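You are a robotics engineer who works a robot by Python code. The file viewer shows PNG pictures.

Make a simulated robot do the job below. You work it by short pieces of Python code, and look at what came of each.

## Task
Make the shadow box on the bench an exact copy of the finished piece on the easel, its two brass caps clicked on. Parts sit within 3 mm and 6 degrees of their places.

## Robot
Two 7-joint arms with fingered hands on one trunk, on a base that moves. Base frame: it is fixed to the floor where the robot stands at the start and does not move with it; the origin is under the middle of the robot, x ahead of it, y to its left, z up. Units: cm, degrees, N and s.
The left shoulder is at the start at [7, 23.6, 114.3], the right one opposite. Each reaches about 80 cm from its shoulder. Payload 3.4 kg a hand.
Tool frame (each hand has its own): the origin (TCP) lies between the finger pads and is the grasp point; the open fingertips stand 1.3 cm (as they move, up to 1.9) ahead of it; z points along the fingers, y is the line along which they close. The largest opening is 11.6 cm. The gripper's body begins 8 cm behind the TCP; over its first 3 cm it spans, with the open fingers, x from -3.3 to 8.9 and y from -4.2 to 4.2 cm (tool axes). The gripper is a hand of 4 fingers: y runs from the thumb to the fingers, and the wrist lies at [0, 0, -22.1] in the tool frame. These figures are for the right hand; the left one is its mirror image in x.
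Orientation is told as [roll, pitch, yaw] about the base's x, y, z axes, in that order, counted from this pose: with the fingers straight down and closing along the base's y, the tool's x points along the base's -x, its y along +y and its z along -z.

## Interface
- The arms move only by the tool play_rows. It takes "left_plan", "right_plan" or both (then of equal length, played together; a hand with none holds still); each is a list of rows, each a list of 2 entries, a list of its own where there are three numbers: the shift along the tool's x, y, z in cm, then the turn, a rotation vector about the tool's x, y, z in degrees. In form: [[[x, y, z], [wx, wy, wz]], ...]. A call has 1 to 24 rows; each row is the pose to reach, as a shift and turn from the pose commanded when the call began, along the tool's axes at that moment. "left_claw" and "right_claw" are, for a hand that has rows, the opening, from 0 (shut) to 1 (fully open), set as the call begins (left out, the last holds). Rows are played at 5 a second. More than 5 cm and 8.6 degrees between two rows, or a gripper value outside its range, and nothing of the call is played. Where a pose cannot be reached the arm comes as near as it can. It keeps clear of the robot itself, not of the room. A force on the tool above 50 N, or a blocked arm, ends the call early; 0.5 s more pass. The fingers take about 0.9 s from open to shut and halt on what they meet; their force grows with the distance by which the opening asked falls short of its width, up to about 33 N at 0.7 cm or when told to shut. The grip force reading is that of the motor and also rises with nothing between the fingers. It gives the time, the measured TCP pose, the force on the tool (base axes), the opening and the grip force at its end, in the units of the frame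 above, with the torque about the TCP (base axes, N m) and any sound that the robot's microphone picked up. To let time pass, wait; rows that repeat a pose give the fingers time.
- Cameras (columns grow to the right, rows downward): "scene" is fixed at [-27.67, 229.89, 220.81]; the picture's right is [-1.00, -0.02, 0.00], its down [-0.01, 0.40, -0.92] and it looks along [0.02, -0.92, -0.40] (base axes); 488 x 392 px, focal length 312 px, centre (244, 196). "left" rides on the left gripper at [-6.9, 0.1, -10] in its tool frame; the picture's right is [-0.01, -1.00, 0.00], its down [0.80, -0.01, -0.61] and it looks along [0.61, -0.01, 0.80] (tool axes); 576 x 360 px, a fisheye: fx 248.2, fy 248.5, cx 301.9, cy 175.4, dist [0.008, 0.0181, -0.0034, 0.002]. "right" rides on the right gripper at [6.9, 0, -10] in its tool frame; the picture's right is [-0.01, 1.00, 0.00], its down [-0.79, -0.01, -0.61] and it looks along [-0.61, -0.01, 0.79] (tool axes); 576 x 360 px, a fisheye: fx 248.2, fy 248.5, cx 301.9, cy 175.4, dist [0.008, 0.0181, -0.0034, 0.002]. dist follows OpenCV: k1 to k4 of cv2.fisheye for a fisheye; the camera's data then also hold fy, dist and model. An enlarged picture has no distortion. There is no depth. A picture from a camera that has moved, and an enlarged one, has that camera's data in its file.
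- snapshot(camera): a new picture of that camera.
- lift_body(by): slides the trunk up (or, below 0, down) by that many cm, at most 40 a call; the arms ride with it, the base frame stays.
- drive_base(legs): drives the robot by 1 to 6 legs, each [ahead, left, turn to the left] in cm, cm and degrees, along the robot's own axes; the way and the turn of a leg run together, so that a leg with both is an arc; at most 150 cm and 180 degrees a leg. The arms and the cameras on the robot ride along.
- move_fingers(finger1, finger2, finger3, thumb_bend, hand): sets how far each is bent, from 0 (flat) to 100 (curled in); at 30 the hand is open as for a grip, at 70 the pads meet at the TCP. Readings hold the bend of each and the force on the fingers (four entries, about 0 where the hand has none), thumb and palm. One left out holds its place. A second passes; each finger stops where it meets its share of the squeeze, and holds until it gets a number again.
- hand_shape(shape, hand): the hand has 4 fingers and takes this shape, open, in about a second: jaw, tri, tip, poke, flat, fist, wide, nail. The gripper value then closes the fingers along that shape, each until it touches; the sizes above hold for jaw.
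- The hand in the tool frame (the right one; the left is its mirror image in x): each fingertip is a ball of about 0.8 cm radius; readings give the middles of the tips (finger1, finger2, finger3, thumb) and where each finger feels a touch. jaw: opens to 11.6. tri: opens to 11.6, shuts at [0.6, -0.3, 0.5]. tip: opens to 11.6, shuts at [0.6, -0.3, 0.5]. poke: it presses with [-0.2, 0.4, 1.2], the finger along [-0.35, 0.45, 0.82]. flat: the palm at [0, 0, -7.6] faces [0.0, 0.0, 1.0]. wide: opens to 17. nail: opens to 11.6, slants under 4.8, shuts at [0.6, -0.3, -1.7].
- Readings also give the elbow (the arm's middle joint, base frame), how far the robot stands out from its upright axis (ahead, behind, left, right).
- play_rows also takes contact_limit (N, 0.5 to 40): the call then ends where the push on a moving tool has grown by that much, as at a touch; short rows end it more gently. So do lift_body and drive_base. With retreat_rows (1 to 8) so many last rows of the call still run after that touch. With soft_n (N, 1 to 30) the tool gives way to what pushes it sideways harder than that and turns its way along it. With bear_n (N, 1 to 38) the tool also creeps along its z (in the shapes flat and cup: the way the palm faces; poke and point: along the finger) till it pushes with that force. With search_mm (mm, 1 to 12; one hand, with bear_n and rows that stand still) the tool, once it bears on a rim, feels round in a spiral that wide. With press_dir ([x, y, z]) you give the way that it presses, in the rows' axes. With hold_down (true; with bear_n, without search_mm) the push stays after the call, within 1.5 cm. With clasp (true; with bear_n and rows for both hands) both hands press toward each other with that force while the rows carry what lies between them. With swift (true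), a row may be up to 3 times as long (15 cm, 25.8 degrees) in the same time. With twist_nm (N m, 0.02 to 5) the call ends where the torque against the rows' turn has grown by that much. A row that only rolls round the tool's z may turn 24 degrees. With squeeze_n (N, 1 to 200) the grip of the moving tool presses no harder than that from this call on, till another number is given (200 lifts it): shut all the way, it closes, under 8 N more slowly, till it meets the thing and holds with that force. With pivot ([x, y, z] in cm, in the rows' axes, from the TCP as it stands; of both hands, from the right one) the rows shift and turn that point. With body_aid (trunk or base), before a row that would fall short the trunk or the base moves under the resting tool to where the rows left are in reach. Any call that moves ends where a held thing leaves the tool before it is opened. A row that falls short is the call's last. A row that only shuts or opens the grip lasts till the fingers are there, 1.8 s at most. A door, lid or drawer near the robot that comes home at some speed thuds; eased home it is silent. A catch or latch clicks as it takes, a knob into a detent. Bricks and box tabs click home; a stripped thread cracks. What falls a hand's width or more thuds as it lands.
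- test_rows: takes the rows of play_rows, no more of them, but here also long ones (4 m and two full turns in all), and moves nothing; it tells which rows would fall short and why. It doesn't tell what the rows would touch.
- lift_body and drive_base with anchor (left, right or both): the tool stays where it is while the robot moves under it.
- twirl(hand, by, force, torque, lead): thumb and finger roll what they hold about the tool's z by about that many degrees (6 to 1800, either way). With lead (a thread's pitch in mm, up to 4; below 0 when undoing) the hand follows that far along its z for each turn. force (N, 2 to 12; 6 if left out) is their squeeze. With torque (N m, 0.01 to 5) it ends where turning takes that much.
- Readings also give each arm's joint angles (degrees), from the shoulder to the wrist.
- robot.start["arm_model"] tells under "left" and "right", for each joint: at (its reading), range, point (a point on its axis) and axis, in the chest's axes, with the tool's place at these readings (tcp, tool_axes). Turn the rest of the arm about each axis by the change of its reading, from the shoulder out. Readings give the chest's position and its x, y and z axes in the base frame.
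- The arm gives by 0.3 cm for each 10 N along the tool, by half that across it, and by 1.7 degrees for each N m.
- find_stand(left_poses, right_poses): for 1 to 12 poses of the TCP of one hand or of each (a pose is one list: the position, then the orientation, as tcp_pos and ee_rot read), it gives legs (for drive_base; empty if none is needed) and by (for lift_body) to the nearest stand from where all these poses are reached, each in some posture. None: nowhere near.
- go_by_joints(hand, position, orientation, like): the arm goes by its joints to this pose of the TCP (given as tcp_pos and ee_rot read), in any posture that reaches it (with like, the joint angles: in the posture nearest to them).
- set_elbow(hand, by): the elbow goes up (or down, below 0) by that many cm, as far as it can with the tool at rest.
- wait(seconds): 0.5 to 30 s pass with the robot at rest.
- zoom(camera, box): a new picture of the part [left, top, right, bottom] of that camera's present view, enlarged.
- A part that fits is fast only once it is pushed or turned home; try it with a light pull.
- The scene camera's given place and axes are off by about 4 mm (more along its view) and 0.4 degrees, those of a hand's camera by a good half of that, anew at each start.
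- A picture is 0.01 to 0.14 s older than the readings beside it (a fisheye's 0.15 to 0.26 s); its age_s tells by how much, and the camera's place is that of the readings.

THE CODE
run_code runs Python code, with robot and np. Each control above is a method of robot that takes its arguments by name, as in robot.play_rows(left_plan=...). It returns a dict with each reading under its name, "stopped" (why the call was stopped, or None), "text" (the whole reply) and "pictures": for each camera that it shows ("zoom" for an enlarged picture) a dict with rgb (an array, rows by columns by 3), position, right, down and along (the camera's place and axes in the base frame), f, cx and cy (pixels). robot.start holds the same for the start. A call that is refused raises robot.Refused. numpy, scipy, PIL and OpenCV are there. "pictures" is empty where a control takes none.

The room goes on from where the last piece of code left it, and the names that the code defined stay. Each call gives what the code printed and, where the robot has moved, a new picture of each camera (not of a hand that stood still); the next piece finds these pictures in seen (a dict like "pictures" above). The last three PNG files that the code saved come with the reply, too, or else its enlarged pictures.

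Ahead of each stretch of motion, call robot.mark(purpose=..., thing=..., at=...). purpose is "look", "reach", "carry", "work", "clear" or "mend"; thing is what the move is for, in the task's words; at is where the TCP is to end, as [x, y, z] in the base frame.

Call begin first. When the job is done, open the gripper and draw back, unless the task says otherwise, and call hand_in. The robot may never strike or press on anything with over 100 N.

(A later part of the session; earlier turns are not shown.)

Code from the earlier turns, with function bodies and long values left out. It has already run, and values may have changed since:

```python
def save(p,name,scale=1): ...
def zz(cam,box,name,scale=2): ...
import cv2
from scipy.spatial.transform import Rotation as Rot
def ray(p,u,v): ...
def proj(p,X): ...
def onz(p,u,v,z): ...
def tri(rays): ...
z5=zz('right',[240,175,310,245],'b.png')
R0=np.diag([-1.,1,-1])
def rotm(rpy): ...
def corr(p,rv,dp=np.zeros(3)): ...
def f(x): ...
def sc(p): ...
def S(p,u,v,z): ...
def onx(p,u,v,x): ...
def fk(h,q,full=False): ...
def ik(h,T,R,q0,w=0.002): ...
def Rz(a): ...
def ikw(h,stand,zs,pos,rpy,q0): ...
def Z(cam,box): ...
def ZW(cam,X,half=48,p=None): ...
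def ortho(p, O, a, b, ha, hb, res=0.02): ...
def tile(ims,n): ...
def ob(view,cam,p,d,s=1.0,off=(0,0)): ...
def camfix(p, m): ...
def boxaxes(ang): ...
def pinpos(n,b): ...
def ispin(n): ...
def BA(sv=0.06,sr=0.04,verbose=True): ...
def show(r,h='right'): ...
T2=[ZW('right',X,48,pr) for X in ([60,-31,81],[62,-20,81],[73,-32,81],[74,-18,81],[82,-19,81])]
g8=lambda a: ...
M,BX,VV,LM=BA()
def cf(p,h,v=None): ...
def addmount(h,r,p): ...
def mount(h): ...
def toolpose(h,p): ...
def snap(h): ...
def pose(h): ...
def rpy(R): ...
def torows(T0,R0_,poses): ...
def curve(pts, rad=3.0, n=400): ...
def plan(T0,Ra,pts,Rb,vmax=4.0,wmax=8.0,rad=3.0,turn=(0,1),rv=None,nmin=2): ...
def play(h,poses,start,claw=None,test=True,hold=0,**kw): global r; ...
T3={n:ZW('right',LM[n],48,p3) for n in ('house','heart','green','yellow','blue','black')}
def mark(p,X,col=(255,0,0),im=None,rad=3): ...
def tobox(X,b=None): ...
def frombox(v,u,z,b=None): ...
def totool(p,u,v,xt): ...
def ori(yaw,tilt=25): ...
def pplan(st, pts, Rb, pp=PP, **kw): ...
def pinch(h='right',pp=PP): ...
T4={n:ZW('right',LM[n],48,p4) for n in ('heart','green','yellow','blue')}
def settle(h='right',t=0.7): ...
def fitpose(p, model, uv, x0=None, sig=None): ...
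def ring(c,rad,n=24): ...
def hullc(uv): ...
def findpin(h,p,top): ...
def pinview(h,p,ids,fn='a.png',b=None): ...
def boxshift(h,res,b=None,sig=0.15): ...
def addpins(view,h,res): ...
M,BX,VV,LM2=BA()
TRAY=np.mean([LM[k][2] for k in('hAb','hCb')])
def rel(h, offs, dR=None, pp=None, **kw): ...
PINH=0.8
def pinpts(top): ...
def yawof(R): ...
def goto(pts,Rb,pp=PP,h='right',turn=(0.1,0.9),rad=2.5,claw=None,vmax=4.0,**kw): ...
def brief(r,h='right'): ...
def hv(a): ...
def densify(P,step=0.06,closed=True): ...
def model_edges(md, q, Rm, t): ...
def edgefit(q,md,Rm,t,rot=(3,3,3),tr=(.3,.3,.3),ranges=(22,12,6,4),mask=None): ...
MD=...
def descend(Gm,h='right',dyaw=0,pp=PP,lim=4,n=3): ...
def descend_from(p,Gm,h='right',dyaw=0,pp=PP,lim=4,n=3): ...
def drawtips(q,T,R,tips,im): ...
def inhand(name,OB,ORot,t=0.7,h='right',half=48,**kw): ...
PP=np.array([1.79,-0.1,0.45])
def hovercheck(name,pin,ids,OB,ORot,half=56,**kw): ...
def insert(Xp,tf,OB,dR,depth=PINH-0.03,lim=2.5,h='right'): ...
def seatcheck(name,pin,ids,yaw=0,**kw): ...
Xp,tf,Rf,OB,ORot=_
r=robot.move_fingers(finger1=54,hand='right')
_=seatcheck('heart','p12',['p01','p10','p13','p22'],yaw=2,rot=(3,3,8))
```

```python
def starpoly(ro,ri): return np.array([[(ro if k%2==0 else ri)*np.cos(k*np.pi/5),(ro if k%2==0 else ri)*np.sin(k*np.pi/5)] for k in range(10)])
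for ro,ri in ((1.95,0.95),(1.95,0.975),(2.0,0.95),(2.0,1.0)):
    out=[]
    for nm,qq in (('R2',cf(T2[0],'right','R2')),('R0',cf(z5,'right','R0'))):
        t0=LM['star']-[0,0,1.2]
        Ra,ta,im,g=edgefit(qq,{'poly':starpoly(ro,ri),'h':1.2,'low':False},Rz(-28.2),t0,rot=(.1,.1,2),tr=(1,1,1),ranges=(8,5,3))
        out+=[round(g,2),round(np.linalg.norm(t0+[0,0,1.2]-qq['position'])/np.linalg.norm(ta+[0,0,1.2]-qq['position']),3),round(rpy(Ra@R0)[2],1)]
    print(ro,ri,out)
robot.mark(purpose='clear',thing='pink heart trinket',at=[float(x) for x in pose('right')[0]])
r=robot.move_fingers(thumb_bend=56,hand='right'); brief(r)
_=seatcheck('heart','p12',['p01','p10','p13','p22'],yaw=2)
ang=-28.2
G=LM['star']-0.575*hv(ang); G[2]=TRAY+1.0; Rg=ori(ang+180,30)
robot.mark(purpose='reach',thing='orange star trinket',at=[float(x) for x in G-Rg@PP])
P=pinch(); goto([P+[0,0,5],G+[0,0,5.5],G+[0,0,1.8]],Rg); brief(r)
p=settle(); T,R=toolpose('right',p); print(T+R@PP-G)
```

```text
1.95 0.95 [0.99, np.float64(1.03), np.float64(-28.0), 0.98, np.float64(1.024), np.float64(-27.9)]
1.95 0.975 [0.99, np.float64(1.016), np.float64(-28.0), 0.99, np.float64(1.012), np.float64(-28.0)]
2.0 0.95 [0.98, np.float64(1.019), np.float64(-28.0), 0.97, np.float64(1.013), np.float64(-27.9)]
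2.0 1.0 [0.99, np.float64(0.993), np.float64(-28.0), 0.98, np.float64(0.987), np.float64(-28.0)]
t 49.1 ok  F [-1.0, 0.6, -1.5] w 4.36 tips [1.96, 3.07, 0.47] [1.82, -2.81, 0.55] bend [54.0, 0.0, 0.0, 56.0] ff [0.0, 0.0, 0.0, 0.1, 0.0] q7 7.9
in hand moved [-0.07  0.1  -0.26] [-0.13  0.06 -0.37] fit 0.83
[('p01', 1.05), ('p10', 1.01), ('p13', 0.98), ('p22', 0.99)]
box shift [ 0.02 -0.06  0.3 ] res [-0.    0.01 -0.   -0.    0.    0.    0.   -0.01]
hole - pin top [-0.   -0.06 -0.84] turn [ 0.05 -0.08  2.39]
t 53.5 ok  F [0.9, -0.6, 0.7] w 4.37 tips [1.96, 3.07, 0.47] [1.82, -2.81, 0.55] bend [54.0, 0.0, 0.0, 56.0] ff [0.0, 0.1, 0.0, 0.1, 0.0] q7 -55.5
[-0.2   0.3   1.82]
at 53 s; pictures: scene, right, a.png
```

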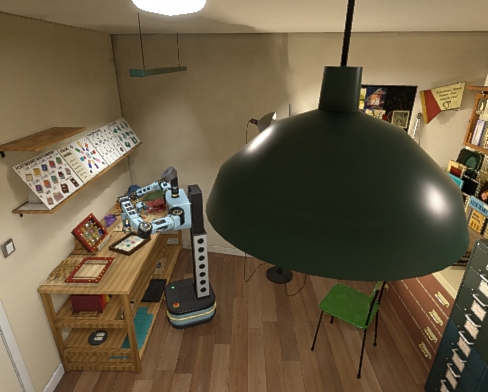

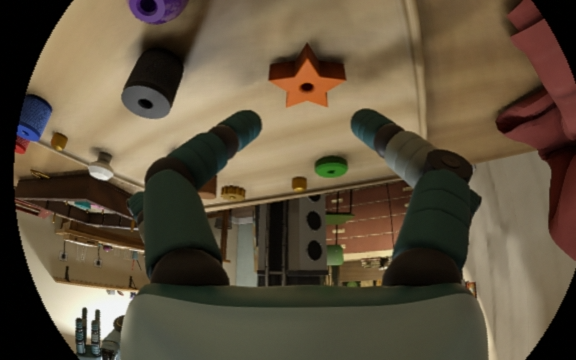

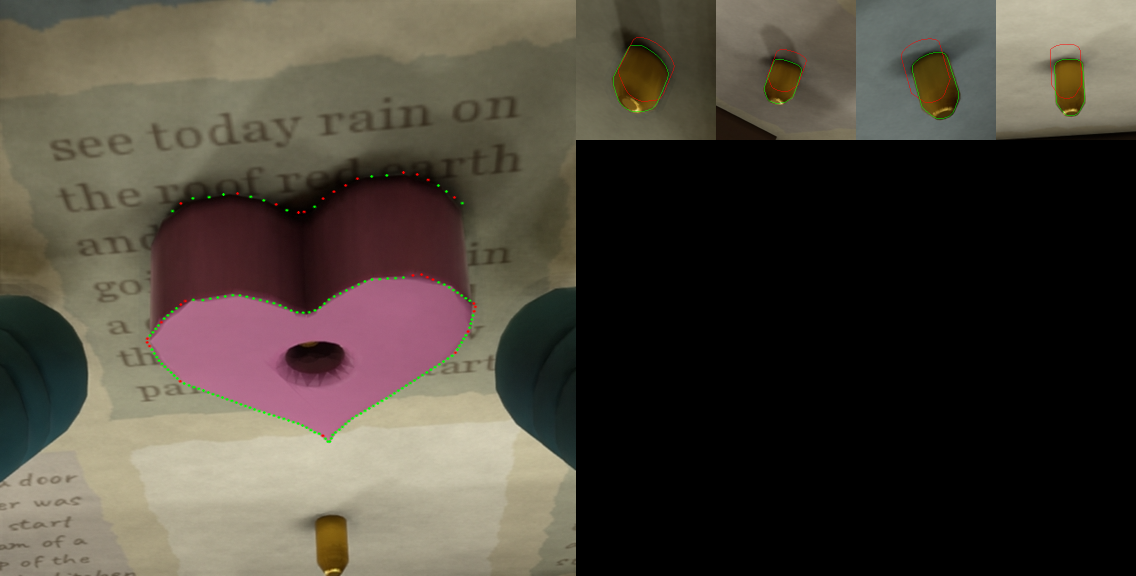

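```python
MD['star']={'poly':starpoly(1.985,0.99),'h':1.2}
PP=np.array([1.79,0.0,0.45])
def locate(name,X,a,half=56,**kw):
    p=snap('right'); T,R=toolpose('right',p)
    k=dict(rot=(.4,.4,3),tr=(.4,.4,.4),ranges=(36,20,12,6,4)); k.update(kw)
    return inhand(name,R.T@(np.array(X)-T),R.T@Rz(a),t=0.1,half=half,**k)
def godown(name,tf,Rf,want,dyaw=0,lim=3,**kw):
    # want: pinch point in the thing's frame
    T,R=pose('right'); d=tf+Rz(rpy(Rf@R0)[2])@np.array(want)-(T+R@PP)
    rel('right',[[d[0]*.8,d[1]*.8,d[2]*.35],[d[0],d[1],d[2]*.75],d],dR=[0,0,dyaw],pp=PP,contact_limit=lim); brief(r)
    k=dict(rot=(.4,.4,3),half=56); k.update(kw)
    out=inhand(name,R.T@(tf-d-T),R.T@Rf,**k); print('pinch in its frame',(PP-out[5])@out[6],'fit',round(out[8],2)); return out
p,T,R,Rf,tf,OB,ORot,im0,g=locate('star',[*LM['star'][:2],TRAY],-28); print(tf,rpy(Rf@R0),g)
p,T,R,Rf,tf,OB,ORot,im1,g=godown('star',tf,Rf,[-0.585,0,0.97],dyaw=rpy(Rf@R0)[2]+180-yawof(R))
ims=[im0,im1]
if abs(((PP-OB)@ORot)[2]-1.0)<0.13:
    r=robot.move_fingers(finger1=67,thumb_bend=66,hand='right'); brief(r)
    p,T,R,Rf,tf,OB,ORot,im2,g=inhand('star',OB,ORot,half=56,ranges=(36,20,12,6,4)); print('pinch in its frame',(PP-OB)@ORot,g,rpy(Rf@R0)); ims=[im1,im2]
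save(tile(ims,2),'a.png')
```

```text
[ 69.66 -37.16  80.66] [ -0.22  -0.13 -27.7 ] 0.9004329004329005
t 55.1 STOP stopped in row 3 (right hand): the force on the tool changed by as much as was asked; the  F [0.1, 1.0, 0.9] w 4.51 tips [1.97, 3.09, 0.53] [1.86, -2.92, 0.49] bend [54.0, 0.0, 0.0, 56.0] ff [0.8, 0.1, 0.0, 0.0, 0.5] q7 -56.9
pinch in its frame [-0.64  0.02  1.05] fit 0.87
t 56.0 ok  F [0.1, 0.1, 3.1] w 4.11 tips [1.92, 3.09, 0.54] [1.82, -2.59, 0.63] bend [54.0, 0.0, 0.0, 59.0] ff [2.8, 0.0, 0.1, 0.1, 0.0] q7 -56.8
pinch in its frame [-0.6  -0.    1.13] 0.8614718614718615 [ -0.45  -0.06 -27.75]
at 56 s; pictures: scene, right, a.png
```

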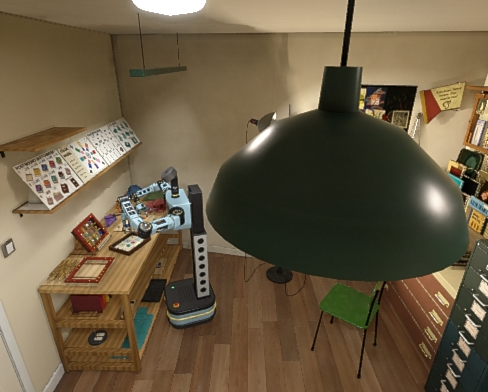

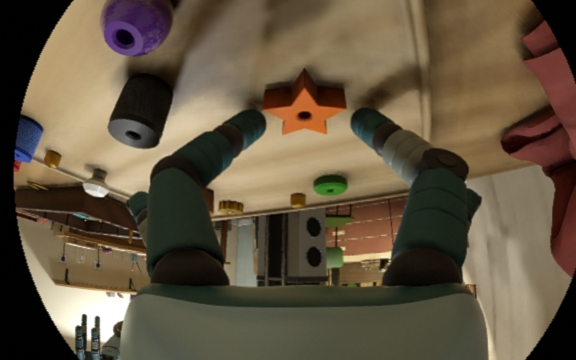

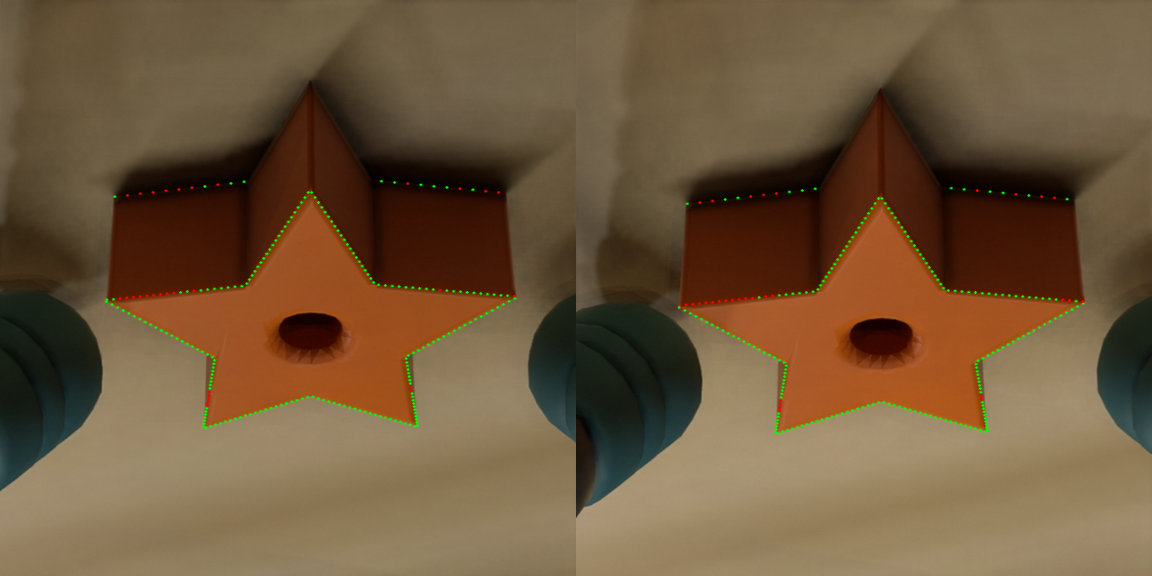

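```python
rel('right',[[0,0,0.12]]); brief(r)
p,T,R,Rf,tf,OB,ORot,im1,g=inhand('star',OB,ORot,half=56,ranges=(36,20,12,6,4)); print('pinch in its frame',(PP-OB)@ORot,g,rpy(Rf@R0))
r=robot.move_fingers(finger1=67,thumb_bend=66,hand='right'); brief(r)
p,T,R,Rf,tf,OB,ORot,im2,g=inhand('star',OB,ORot,half=56,ranges=(36,20,12,6,4)); print('pinch in its frame',(PP-OB)@ORot,g,rpy(Rf@R0))
save(tile([im1,im2],2),'a.png')
```

```text
t 56.4 ok  F [0.7, -0.5, 1.4] w 4.09 tips [1.88, 3.03, 0.63] [1.82, -2.59, 0.63] bend [54.0, 0.0, 0.0, 59.0] ff [1.1, 0.0, 0.0, 0.0, 0.1] q7 -56.9
pinch in its frame [-0.61 -0.02  1.13] 0.8744588744588745 [ -0.35  -0.02 -27.76]
t 57.3 ok  F [-0.1, -0.9, -0.3] w 2.55 tips [1.89, 2.63, 0.6] [1.78, -1.39, 0.28] bend [57.0, 0.0, 0.0, 65.0] ff [0.2, 0.1, 0.0, 0.0, 0.0] q7 -56.9
pinch in its frame [-0.59  0.33  1.19] 0.7758620689655172 [  0.06  -0.25 -21.69]
at 58 s; pictures: scene, right, a.png
```

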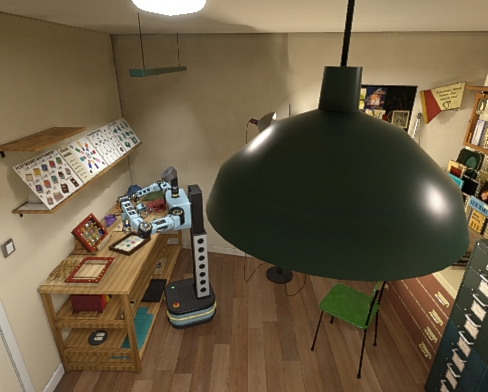

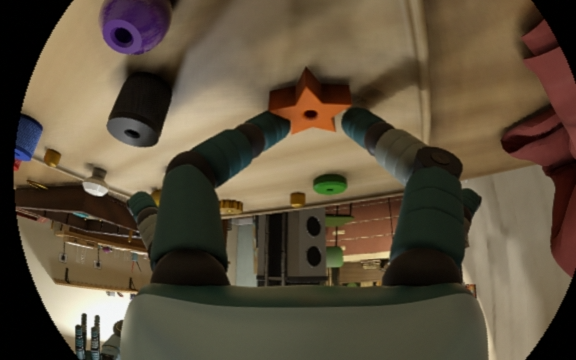

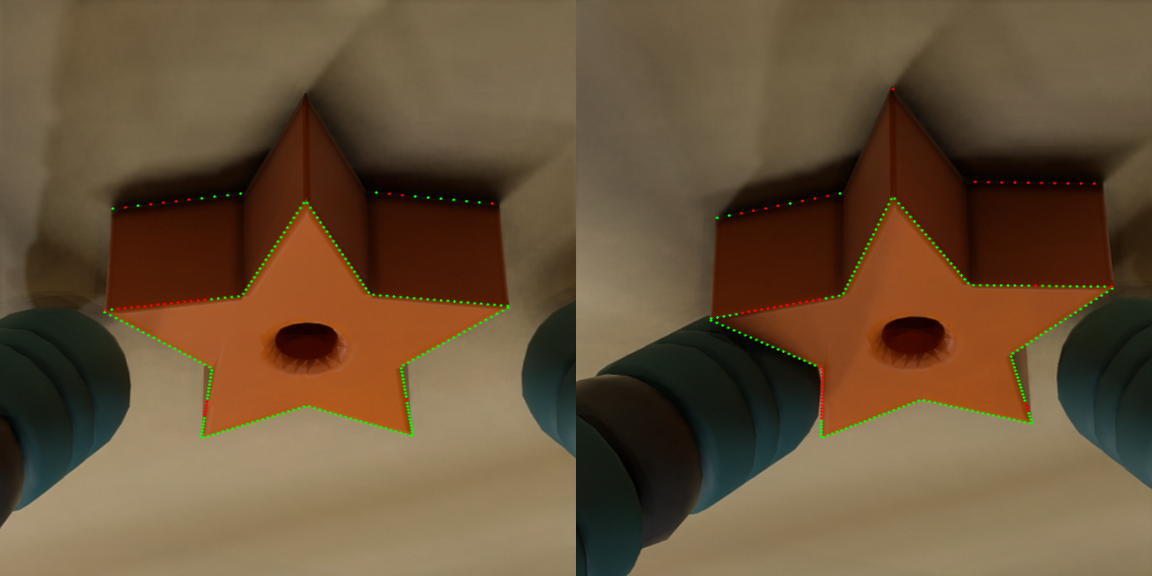

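```python
r=robot.move_fingers(finger1=66,hand='right'); brief(r)
p,T,R,Rf,tf,OB,ORot,im2,g=inhand('star',OB,ORot,half=56,ranges=(36,20,12,6,4)); print('pinch in its frame',(PP-OB)@ORot,g,rpy(Rf@R0))
save(im2,'a.png')
```

```text
t 58.9 ok  F [0.5, -0.3, 0.0] w 1.96 tips [1.91, 1.95, 0.57] [1.91, -1.39, 0.44] bend [61.0, 0.0, 0.0, 66.0] ff [1.1, 0.0, 0.1, 0.1, 0.9] q7 -57.0
pinch in its frame [-0.57  0.24  1.22] 0.7316017316017316 [ -0.16  -0.06 -24.97]
at 59 s; pictures: scene, right, a.png
```

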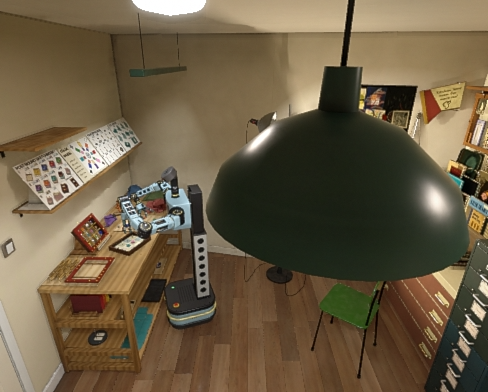

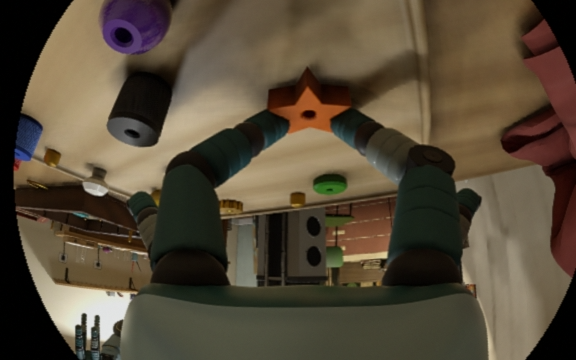

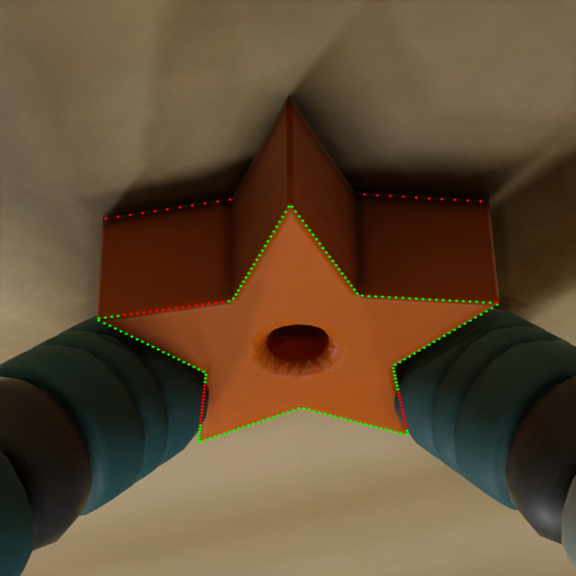

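```python
Xp=pinpos('p01',BX); Rp=Rz(BX[3]-rpy(Rf@R0)[2])@R
rel('right',[[0,0,-0.22]],contact_limit=3); brief(r)
p,T,R,Rf,tf,OB,ORot,im1,g=inhand('star',OB,ORot,half=56); print('pinch in its frame',(PP-OB)@ORot,g,rpy(Rf@R0))
robot.mark(purpose='carry',thing='orange star trinket',at=[float(x) for x in Xp-[0,0,PINH]-Rp@OB])
rel('right',[[0,0,.5],[0,0,1.2]]); brief(r)
p,T,R,Rf,tf,OB,ORot,im2,g=inhand('star',OB,ORot,half=56); print('pinch in its frame',(PP-OB)@ORot,g,rpy(Rf@R0))
save(tile([im1,im2],2),'a.png')
```

```text
t 59.9 STOP stopped in row 1 (right hand): the force on the tool changed by as much as was asked; the  F [0.2, -0.2, 0.8] w 1.94 tips [1.91, 1.95, 0.57] [1.83, -1.4, 0.52] bend [61.0, 0.0, 0.0, 66.0] ff [1.5, 0.1, 0.1, 0.0, 1.1] q7 -56.9
pinch in its frame [-0.55  0.23  1.06] 0.7662337662337663 [  4.28  -1.5  -25.67]
t 60.9 ok  F [-0.4, 0.0, 0.0] w 1.94 tips [1.91, 1.95, 0.57] [1.78, -1.44, 0.56] bend [61.0, 0.0, 0.0, 66.0] ff [1.0, 0.0, 0.0, 0.0, 1.0] q7 -56.3
pinch in its frame [-0.52  0.26  1.05] 0.7457627118644068 [  7.28   2.01 -25.64]
at 61 s; pictures: scene, right, a.png
```

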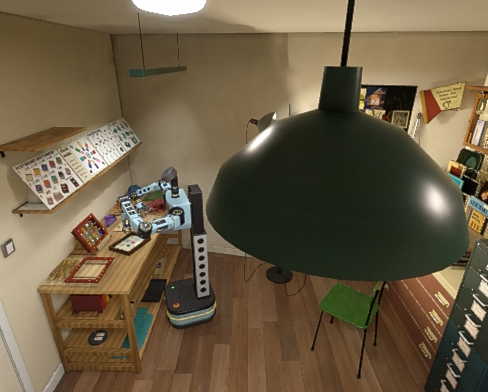

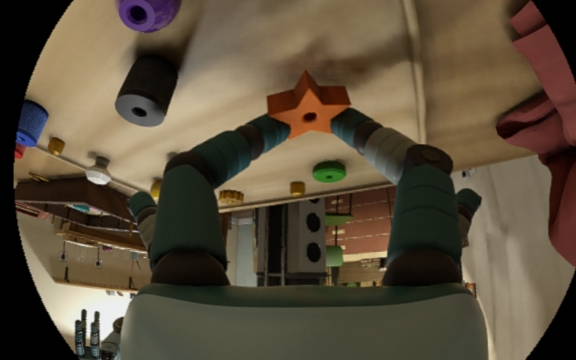

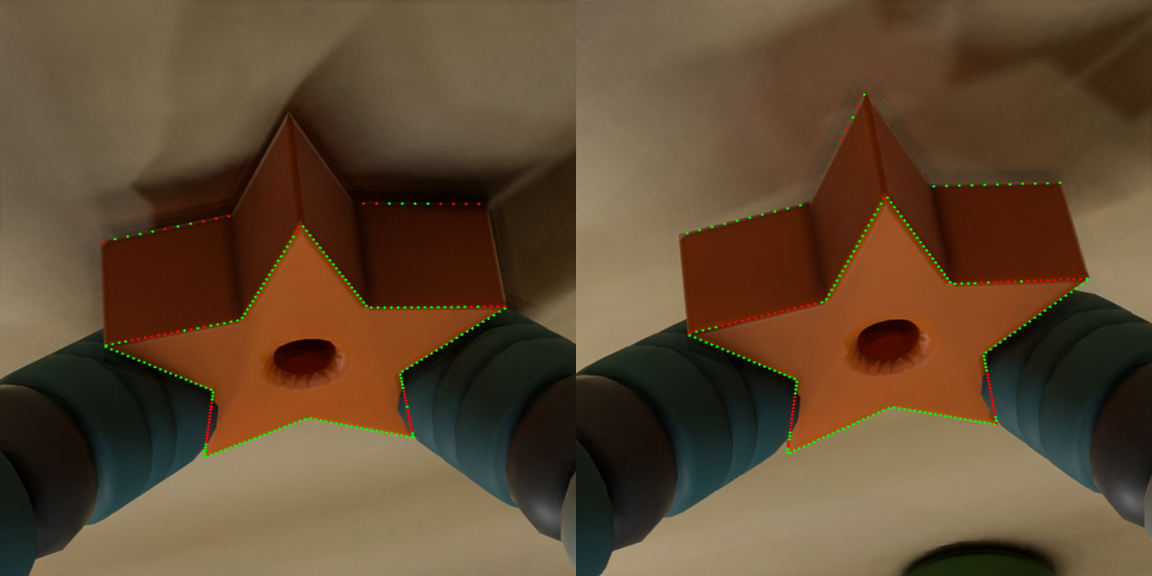

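```python
for k in range(2):
    p,T,R,Rf,tf,OB,ORot,im2,g=inhand('star',OB,ORot,t=1.5,half=56); print('pinch in its frame',(PP-OB)@ORot,g,rpy(Rf@R0))
zs=ZW('left',tf,24); save(tile([im2,zs['rgb']],2),'a.png')
```

```text
pinch in its frame [-0.52  0.26  1.05] 0.7330508474576272 [  7.33   2.02 -25.72]
pinch in its frame [-0.51  0.26  1.06] 0.759493670886076 [  7.33   2.04 -25.72]
at 61 s; pictures: a.png
```

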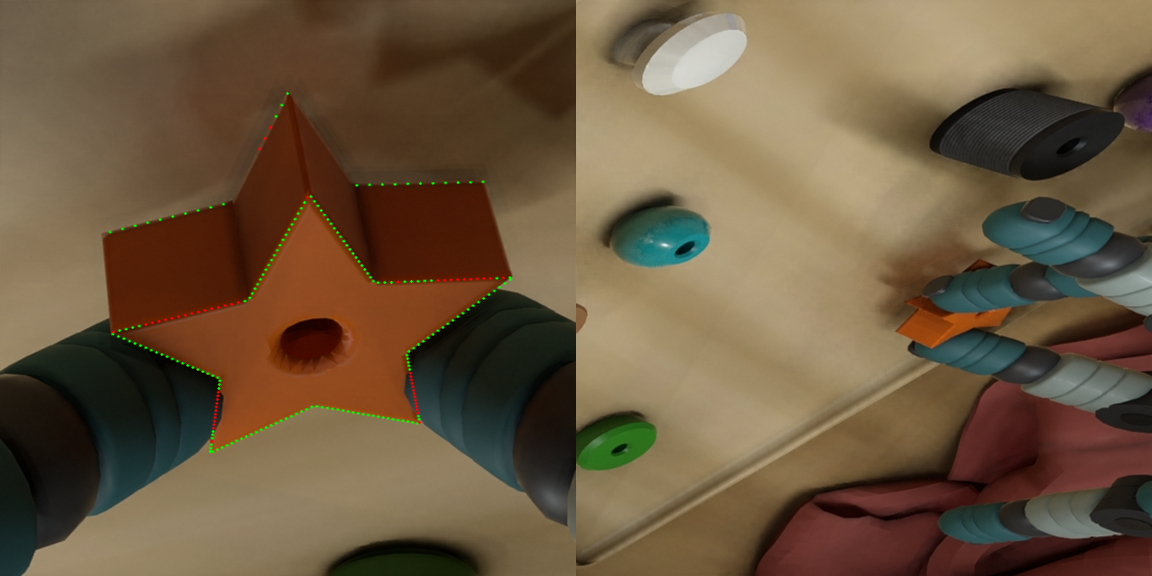

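```python
def levelled(R,Rf,yaw_target,frac=0.5):
    z=Rf[:,2]; ax=np.cross(z,[0,0,1]); Rl=Rot.from_rotvec(ax*frac).as_matrix(); Rfull=Rot.from_rotvec(ax).as_matrix()@Rf
    return Rz(yaw_target-np.degrees(np.arctan2(Rfull[1,0],Rfull[0,0])))@Rl@R
Rp=levelled(R,Rf,BX[3])
goto([tf+[0,0,3.8],Xp+[0,0,4.2],Xp+[0,0,1.9]],Rp,pp=OB,turn=(0.1,0.9),vmax=3.5); brief(r)
Xp,tf,Rf,OB,ORot=hovercheck('star','p01',['p00','p01','p02','p03','p10','p13','p20','p21','p22'],OB,ORot)
```

```text
t 65.7 ok  F [-0.3, -0.3, -0.6] w 1.88 tips [1.91, 1.95, 0.57] [1.94, -1.27, 0.53] bend [61.0, 0.0, 0.0, 67.0] ff [1.4, 0.0, 0.0, 0.0, 1.5] q7 -3.1
in hand moved [0.1  0.16 0.1 ] [-4.34 -0.4   5.17] fit 0.74
[('p00', 0.97), ('p01', 0.79), ('p02', 0.96), ('p03', 1.01), ('p13', 0.93), ('p20', 0.96), ('p21', 0.96), ('p22', 0.42)]
box shift [-0.03 -0.2   0.16] res [ 0.01  0.    0.01 -0.    0.    0.01 -0.01 -0.   -0.01 -0.01 -0.   -0.  ]
hole - pin top [-0.07 -0.34  1.47] turn [-1.83  1.92 -2.54]
at 66 s; pictures: scene, right, a.png
```

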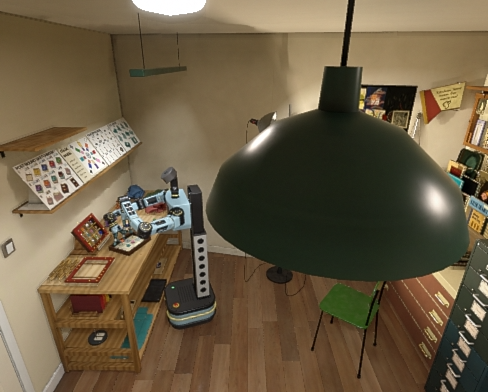

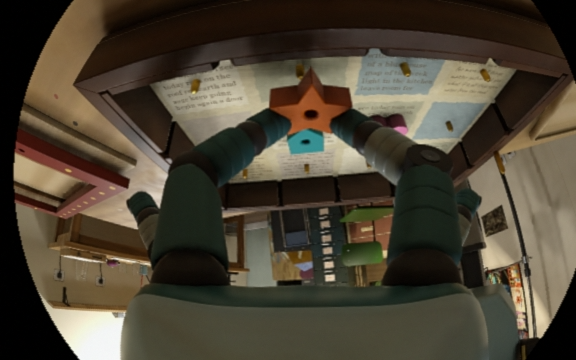

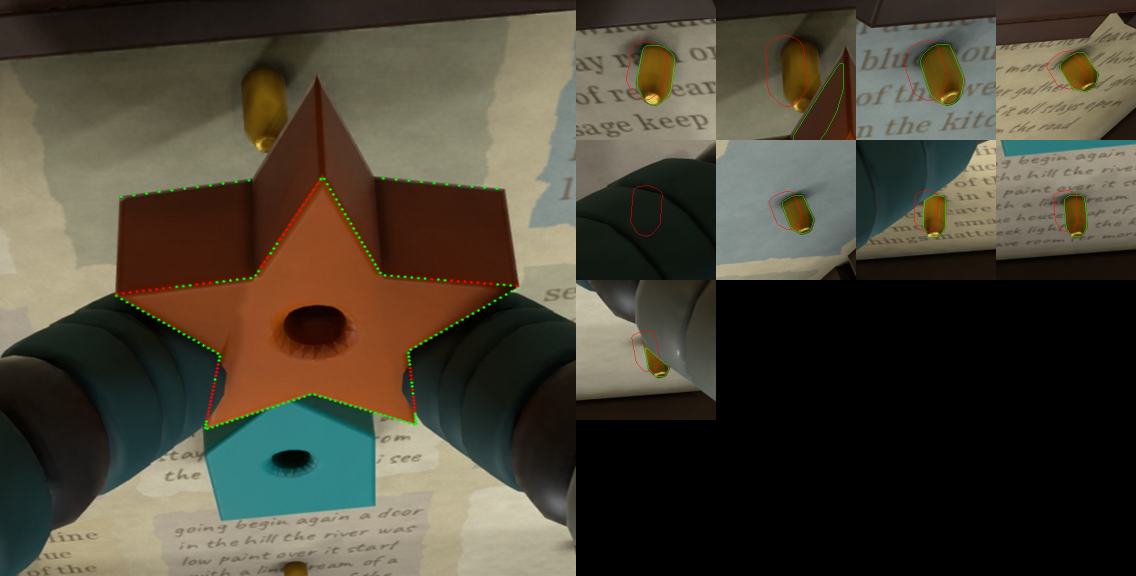

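```python
insert(Xp,tf,OB,[1.3,-1.4,2.5],depth=0.62); brief(r)
def drawmodel(name,pin,sh,half=56):
    p=snap('right'); X=pinpos(pin,BX)+sh-[0,0,PINH]; q=cf(ZW('right',X+[0,0,1],half,p),'right')
    P,D=model_edges(MD[name],q,Rz(BX[3]),X); return mark(q,P@Rz(BX[3]).T+X,rad=1)
Xp,tf,Rf,OB,ORot=hovercheck('star','p01',['p00','p02','p03','p10','p13','p20','p21','p22'],OB,ORot)
```

```text
t 67.1 ok  F [0.1, -0.1, 0.5] w 1.88 tips [1.91, 1.95, 0.57] [1.94, -1.27, 0.53] bend [61.0, 0.0, 0.0, 67.0] ff [1.5, 0.0, 0.1, 0.0, 1.4] q7 -6.8
in hand moved [-0.03  0.    0.08] [0.31 0.06 0.09] fit 0.69
[('p00', 0.85), ('p02', 0.85), ('p03', 0.91), ('p13', 0.92), ('p20', 1.0), ('p21', 0.96), ('p22', 0.95)]
box shift [0.04 0.01 0.  ] res [ 0.02 -0.04  0.01 -0.03 -0.01 -0.   -0.01  0.02 -0.    0.01 -0.    0.01 -0.    0.02]
hole - pin top [-0.14  0.07 -0.49] turn [-0.47  0.48 -0.35]
at 67 s; pictures: scene, right, a.png
```

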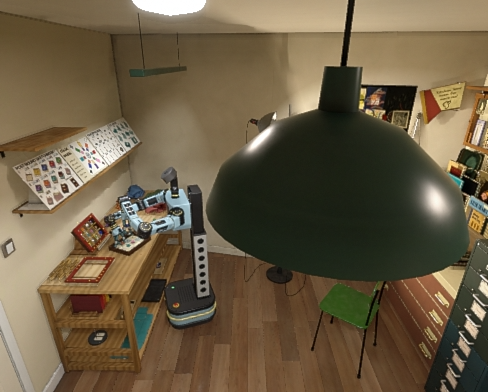

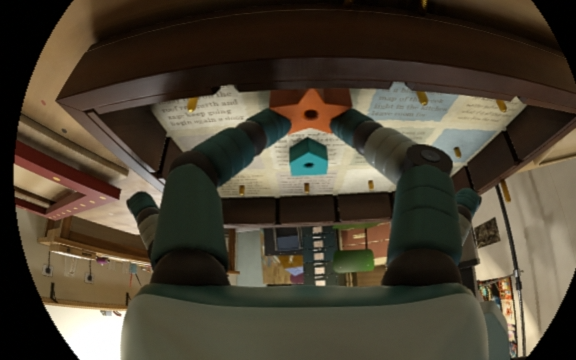

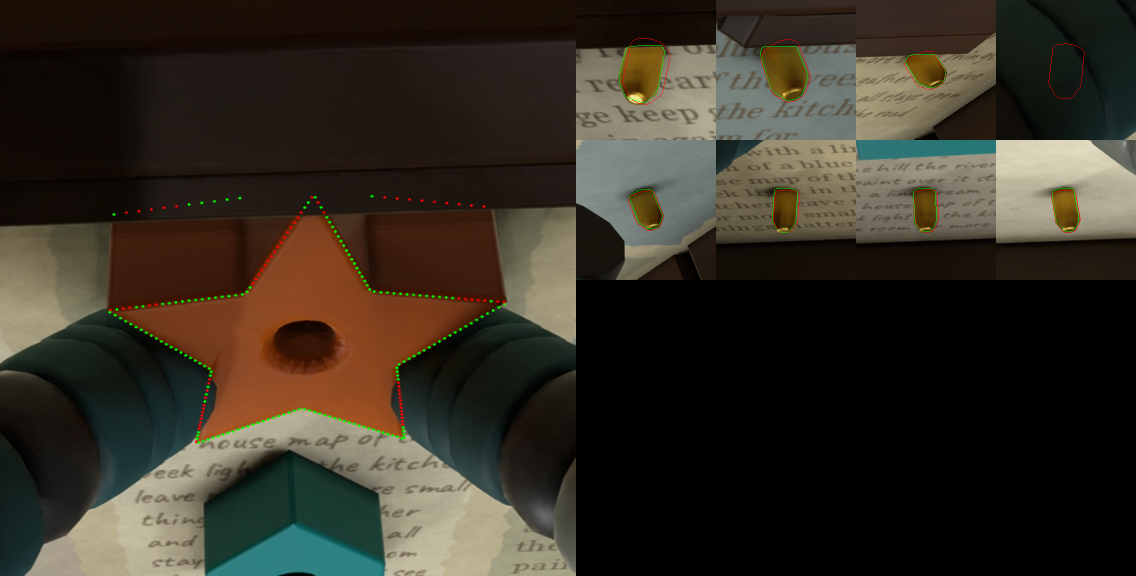

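```python
robot.mark(purpose='clear',thing='orange star trinket',at=[float(x) for x in pose('right')[0]])
r=robot.move_fingers(finger1=53,thumb_bend=55,hand='right'); brief(r)
MD['star']['low']=False
_=seatcheck('star','p01',['p10','p13','p20','p21','p22','p03'],rot=(1,1,6))
p=snap('right'); sh=_[0]-pinpos('p01',BX)
for nm,pin in (('house','p11'),('heart','p12')):
    X=pinpos(pin,BX)+sh-[0,0,PINH]; q=cf(ZW('right',X+[0,0,1],40,p),'right')
    Ra,ta,im,g=edgefit(q,MD[nm],Rz(BX[3]),X,rot=(.3,.3,6),tr=(.15,.15,.15)); print(nm,ta-X,rpy(Ra@R0)[2]-BX[3],g)
    if nm=='house': save(im,'b.png')
```

```text
t 68.5 ok  F [-0.6, -0.2, 0.1] w 4.37 tips [1.86, 2.89, 0.59] [1.85, -2.85, 0.51] bend [55.0, 0.0, 0.0, 56.0] ff [0.0, 0.1, 0.0, 0.1, 0.0] q7 -6.7
in hand moved [-0.08  0.05 -0.02] [0.64 0.24 1.23] fit 0.87
[('p13', 0.69), ('p20', 1.02), ('p21', 0.97), ('p22', 0.97), ('p03', 0.86)]
box shift [ 0.03 -0.03  0.2 ] res [ 0.    0.01  0.01  0.01  0.    0.01 -0.01 -0.03]
hole - pin top [-0.1   0.01 -0.94] turn [-0.12 -0.26 -1.38]
house [-0.08  0.02 -0.07] 2.21372926378989 0.9353233830845771
heart [ 0.03 -0.05 -0.04] 2.4408252913381396 0.5813953488372093
at 68 s; pictures: scene, right, a.png, b.png
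```

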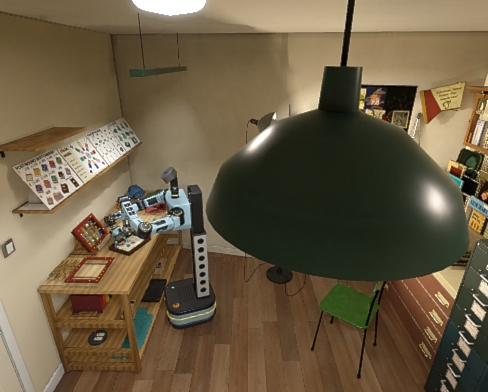

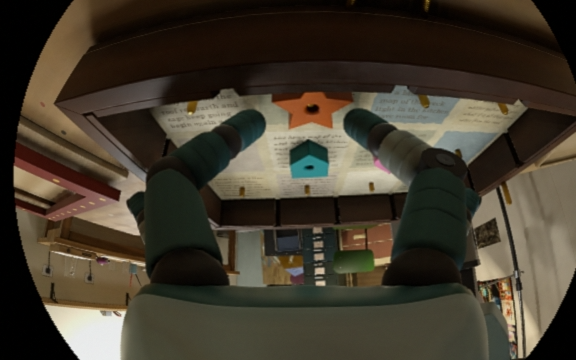

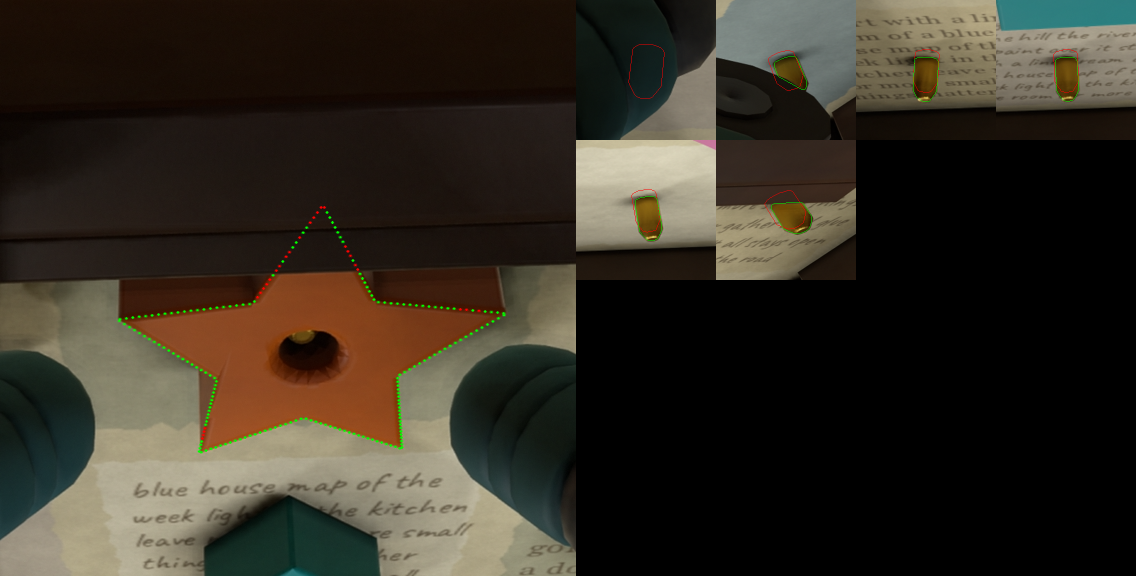

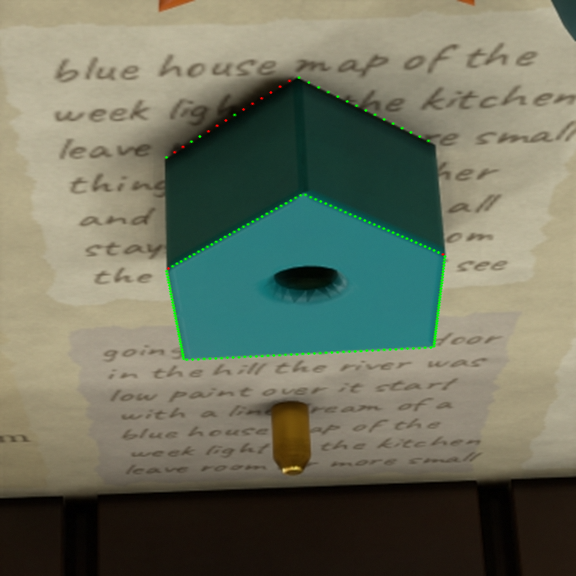

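```python
def tipsfit(p,h='right',guess=(2.9,-2.85),x=1.79,z=0.45):
    T,R=toolpose(h,p); q=cf(ZW(h,T+R@[x,0,z],85,p),h); out=[]
    lab=cv2.GaussianBlur(q['rgb'],(0,0),1).astype(float); teal=(lab[...,0]<0.75*lab[...,1])&(lab[...,0]<60)
    im=q['rgb'].copy()
    for y0 in guess:
        ys=np.arange(0,4.5,0.01)*np.sign(y0); best=9
        for dx in np.arange(-0.4,0.41,0.05):
            uv=proj(q,T+(np.c_[0*ys+x+dx,ys,0*ys+z])@R.T).astype(int); ok=(uv>=0).all(1)&(uv<576).all(1)
            m=np.zeros(len(ys),bool); m[ok]=teal[uv[ok,1],uv[ok,0]]; m=np.convolve(m,np.ones(30),'full')[29:]>=30
            if m.any(): best=min(best,abs(ys[np.argmax(m)]))
        out.append(np.sign(y0)*(best+0.81))
    return out,drawtips(q,T,R,[[x,y,z] for y in out],im)
p=snap('right'); print(p['age_s']); o,im=tipsfit(p); print(o); save(im,'a.png')
print(robot.test_rows(right_plan=[[[0,0,0],[0,0,0]]])['text'])
```

```text
0.242
[np.float64(2.72), np.float64(-2.7)]
every row is in reach
right fingertips at the last pose, as now bent (base frame): [[71.9, 8.1, 82.3], [67.2, 3.1, 86.0], [74.4, 20.6, 85.4], [74.2, 13.5, 82.1]]
at 68 s; pictures: scene, a.png
```

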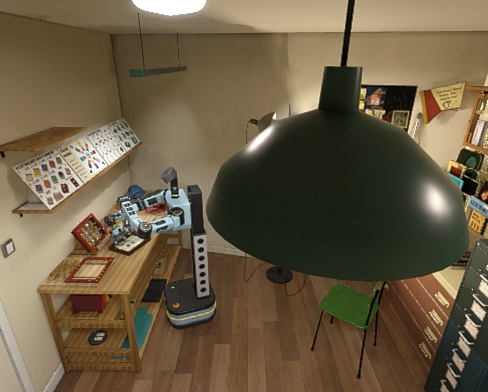

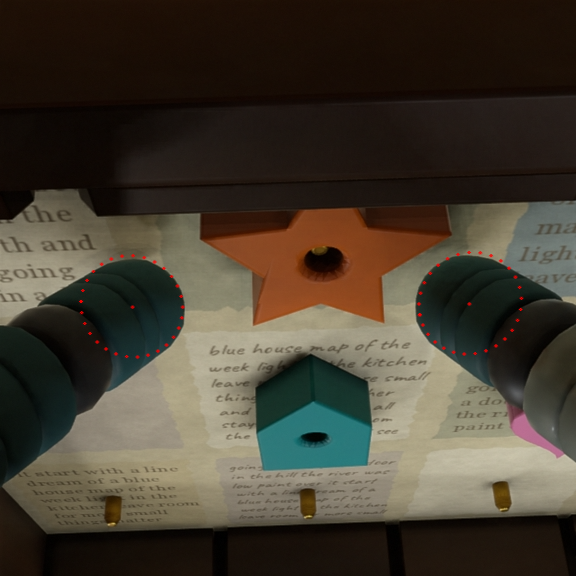

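```python
r=robot.wait(seconds=0.5); brief(r)
p=snap('right'); o,im=tipsfit(p); print(o)
_=seatcheck('star','p01',['p20','p21','p22'],rot=(1,1,6))
```

```text
t 69.0 ok  F [0.6, -0.1, 0.3] w 4.72 tips [1.93, 3.2, 0.49] [1.87, -3.04, 0.47] bend [53.0, 0.0, 0.0, 55.0] ff [0.0, 0.0, 0.0, 0.0, 0.1] q7 -6.7
[np.float64(3.19), np.float64(-3.0700000000000003)]
in hand moved [-0.08  0.03 -0.02] [0.72 0.24 1.25] fit 0.87
[('p20', 1.01), ('p21', 0.96), ('p22', 0.97)]
box shift [ 0.03 -0.01  0.19] res [ 0.  0.  0. -0. -0.  0.]
hole - pin top [-0.09  0.01 -0.93] turn [-0.06 -0.28 -1.43]
at 69 s; pictures: scene, right, a.png
```

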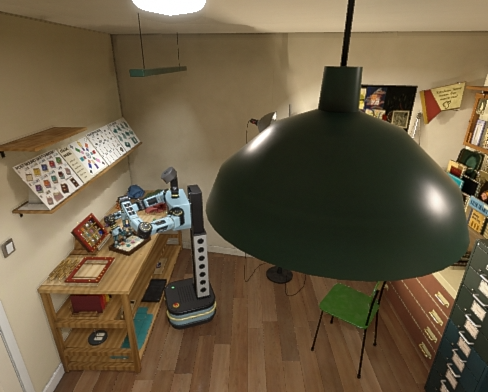

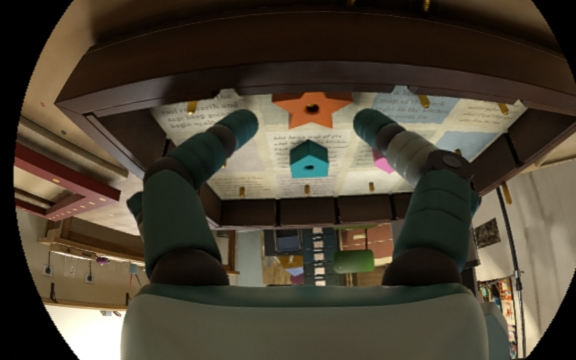

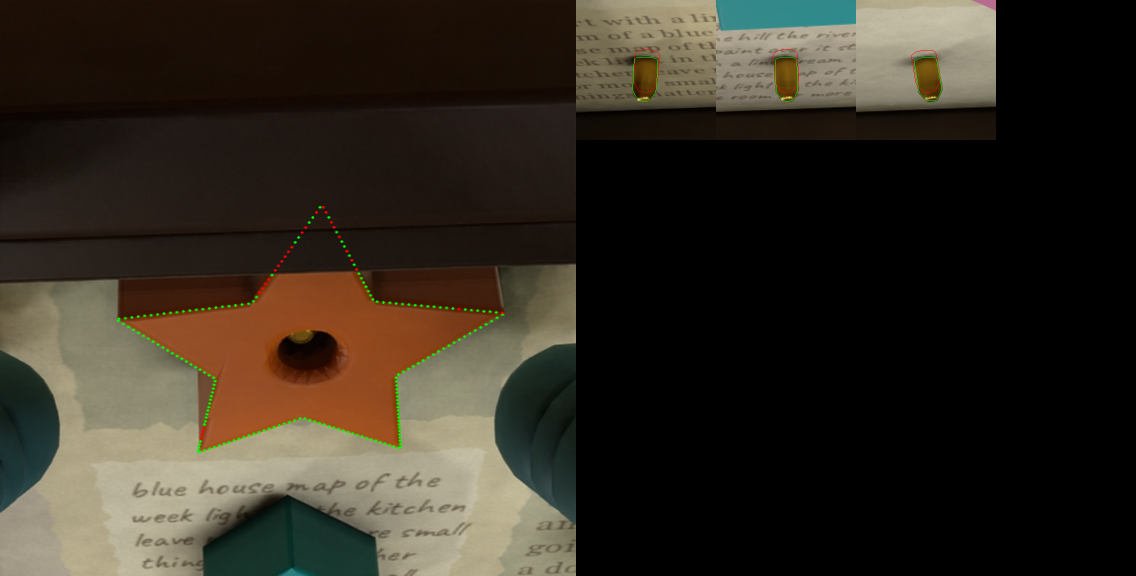

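```python
def settle(h='right',t=0.5):
    global r
    if t>=0.3: r=robot.wait(seconds=0.5)
    return snap(h)
def locate(name,X,a,half=56,t=0.5,**kw):
    p=settle('right',t); T,R=toolpose('right',p)
    k=dict(rot=(.4,.4,3),tr=(.4,.4,.4),ranges=(36,20,12,6,4)); k.update(kw)
    return inhand(name,R.T@(np.array(X)-T),R.T@Rz(a),t=0,half=half,**k)
MD['green']={'prof':[(1.5,0.15),(1.5,0.85),(1.35,1.0),(1.35,0)],'rings':[(1.35,1.0),(0.41,1.0)]}
def scalecheck(name,views,htop):
    ims=[]
    for qq in views:
        t0=LM[name]-[0,0,htop]
        Ra,ta,im,g=edgefit(qq,MD[name],np.eye(3),t0,rot=(.1,.1,.1),tr=(1,1,1),ranges=(10,6,4,3))
        print(name,round(g,2),'scale',round(np.linalg.norm(t0+[0,0,htop]-qq['position'])/np.linalg.norm(ta+[0,0,htop]-qq['position']),3),ta-t0)
        u,v=proj(qq,t0+[0,0,htop/2])[0]; x0,y0=np.clip(np.int32([u,v])-144,0,576-288); ims.append(im[y0:y0+288,x0:x0+288])
    return ims
ims=scalecheck('green',[cf(z5,'right','R0'),cf(T3['green'],'right','R3'),cf(T4['green'],'right','R4')],1.0)
yaw=BX[3]+180
G=LM['green'].copy(); G[2]=TRAY+1.0; Rg=ori(yaw,30)
robot.mark(purpose='reach',thing='green button trinket',at=[float(x) for x in G-Rg@PP])
P=pinch(); goto([P+[0,0,5],G+[0,0,5.5],G+[0,0,1.8]],Rg); brief(r)
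r=robot.move_fingers(finger1=57,thumb_bend=57,hand='right')
p,T,R,Rf,tf,OB,ORot,im0,g=locate('green',[*LM['green'][:2],TRAY],yaw-180,rot=(.3,.3,.1)); print(tf,g); brief(r); print(tipsfit(p)[0])
save(tile([im0,tile(ims,2)],2),'a.png')
```

```text
green 0.47 scale 1.002 [-0.05  0.02  0.05]
green 0.84 scale 0.977 [-0.32 -0.   -0.37]
green 0.9 scale 0.971 [-0.43  0.06 -0.28]
t 73.4 ok  F [-0.3, -0.2, -0.6] w 4.72 tips [1.93, 3.2, 0.49] [1.87, -3.04, 0.47] bend [53.0, 0.0, 0.0, 55.0] ff [0.0, 0.1, 0.0, 0.0, 0.1] q7 -54.4
[ 59.13 -34.09  80.49] 0.8220338983050848
t 74.8 ok  F [0.0, -1.2, -0.6] w 4.17 tips [1.89, 2.96, 0.49] [1.89, -2.76, 0.53] bend [56.0, 0.0, 0.0, 57.0] ff [0.1, 0.0, 0.0, 0.1, 0.0] q7 -54.4
[np.float64(2.86), np.float64(-2.92)]
at 75 s; pictures: scene, right, a.png
```

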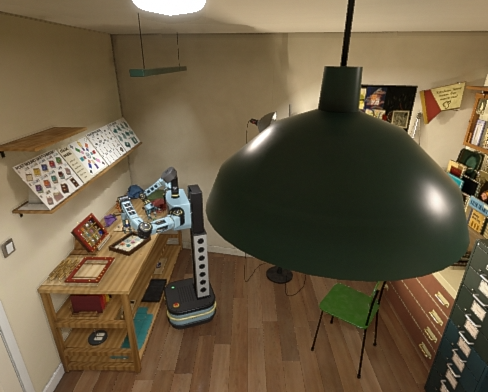

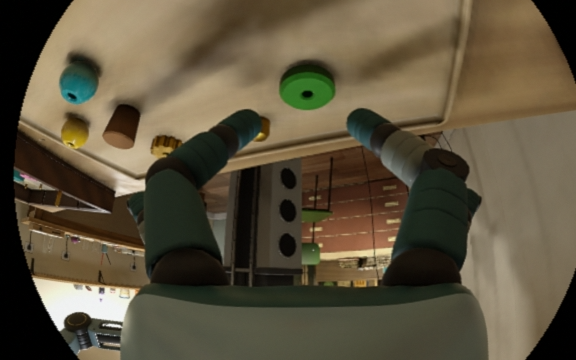

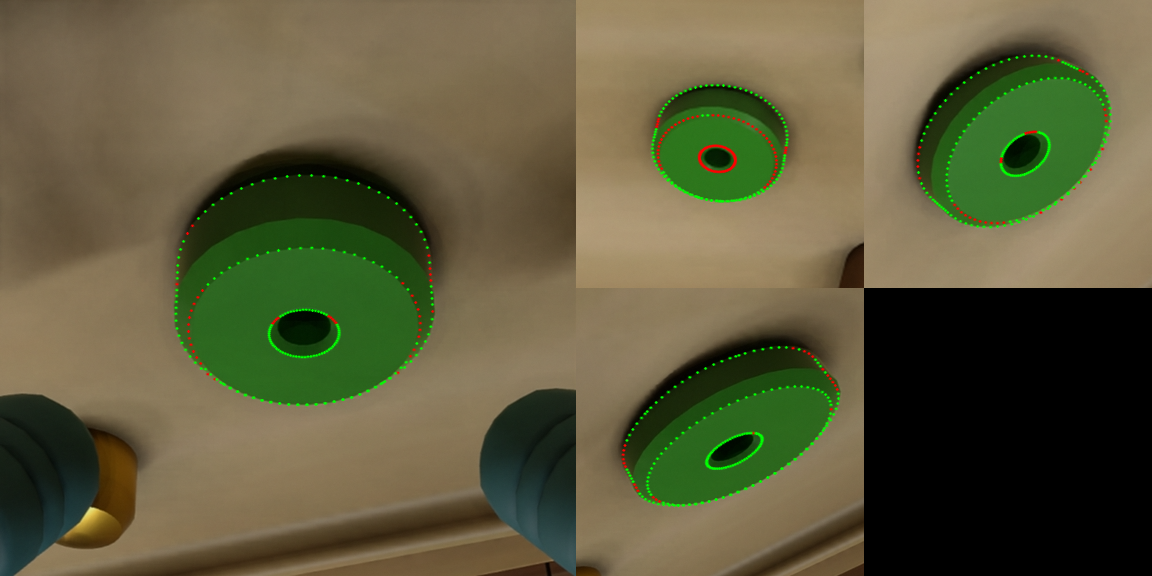

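```python
q=cf(ZW('right',tf+[0,0,.5],40,p),'right')
best=[]
for rt in (1.27,1.3,1.33):
  for zs_ in (0.7,0.75,0.8):
    for zb in (0.0,0.1,0.2):
        md={'prof':[(1.5,zb),(1.5,zs_),(rt,1.0)],'rings':[(rt,1.0),(0.41,1.0)]}
        Ra,ta,im,g=edgefit(q,md,np.eye(3),tf,rot=(.2,.2,.1),tr=(.5,.5,.5),ranges=(8,4,3)); best.append((round(g,2),rt,zs_,zb,np.round(ta,2),im))
best.sort(key=lambda b:-b[0]); print([b[:5] for b in best[:5]])
b=best[0]; im=mark(q,ring(b[4]+[0,0,b[2]],1.5,60),col=(255,255,0),im=b[5],rad=1); save(im,'a.png')
Rg=ori(yaw,45); st=pose('right'); G=tf+[0,0,0.9]; Xp=pinpos('p22',BX)
print(robot.test_rows(right_plan=torows(*st,[(G-Rg@PP,Rg),(G+[0,0,6]-Rg@PP,Rg),(Xp+[0,0,6]-Rg@PP,Rg),(Xp-Rg@PP,Rg)]))['text'])
```

```text
[(0.96, 1.3, 0.8, 0.2, array([ 59.27, -34.14,  80.63])), (0.92, 1.3, 0.8, 0.0, array([ 59.25, -34.13,  80.61])), (0.91, 1.3, 0.7, 0.2, array([ 59.28, -34.15,  80.64])), (0.91, 1.3, 0.75, 0.2, array([ 59.29, -34.15,  80.64])), (0.89, 1.33, 0.8, 0.0, array([ 59.18, -34.11,  80.54]))]
every row is in reach
right fingertips at the last pose, as now bent (base frame): [[58.7, 6.6, 81.3], [54.9, 1.1, 85.3], [62.2, 18.6, 85.3], [60.9, 11.9, 81.3]]
at 75 s; pictures: scene, a.png
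```

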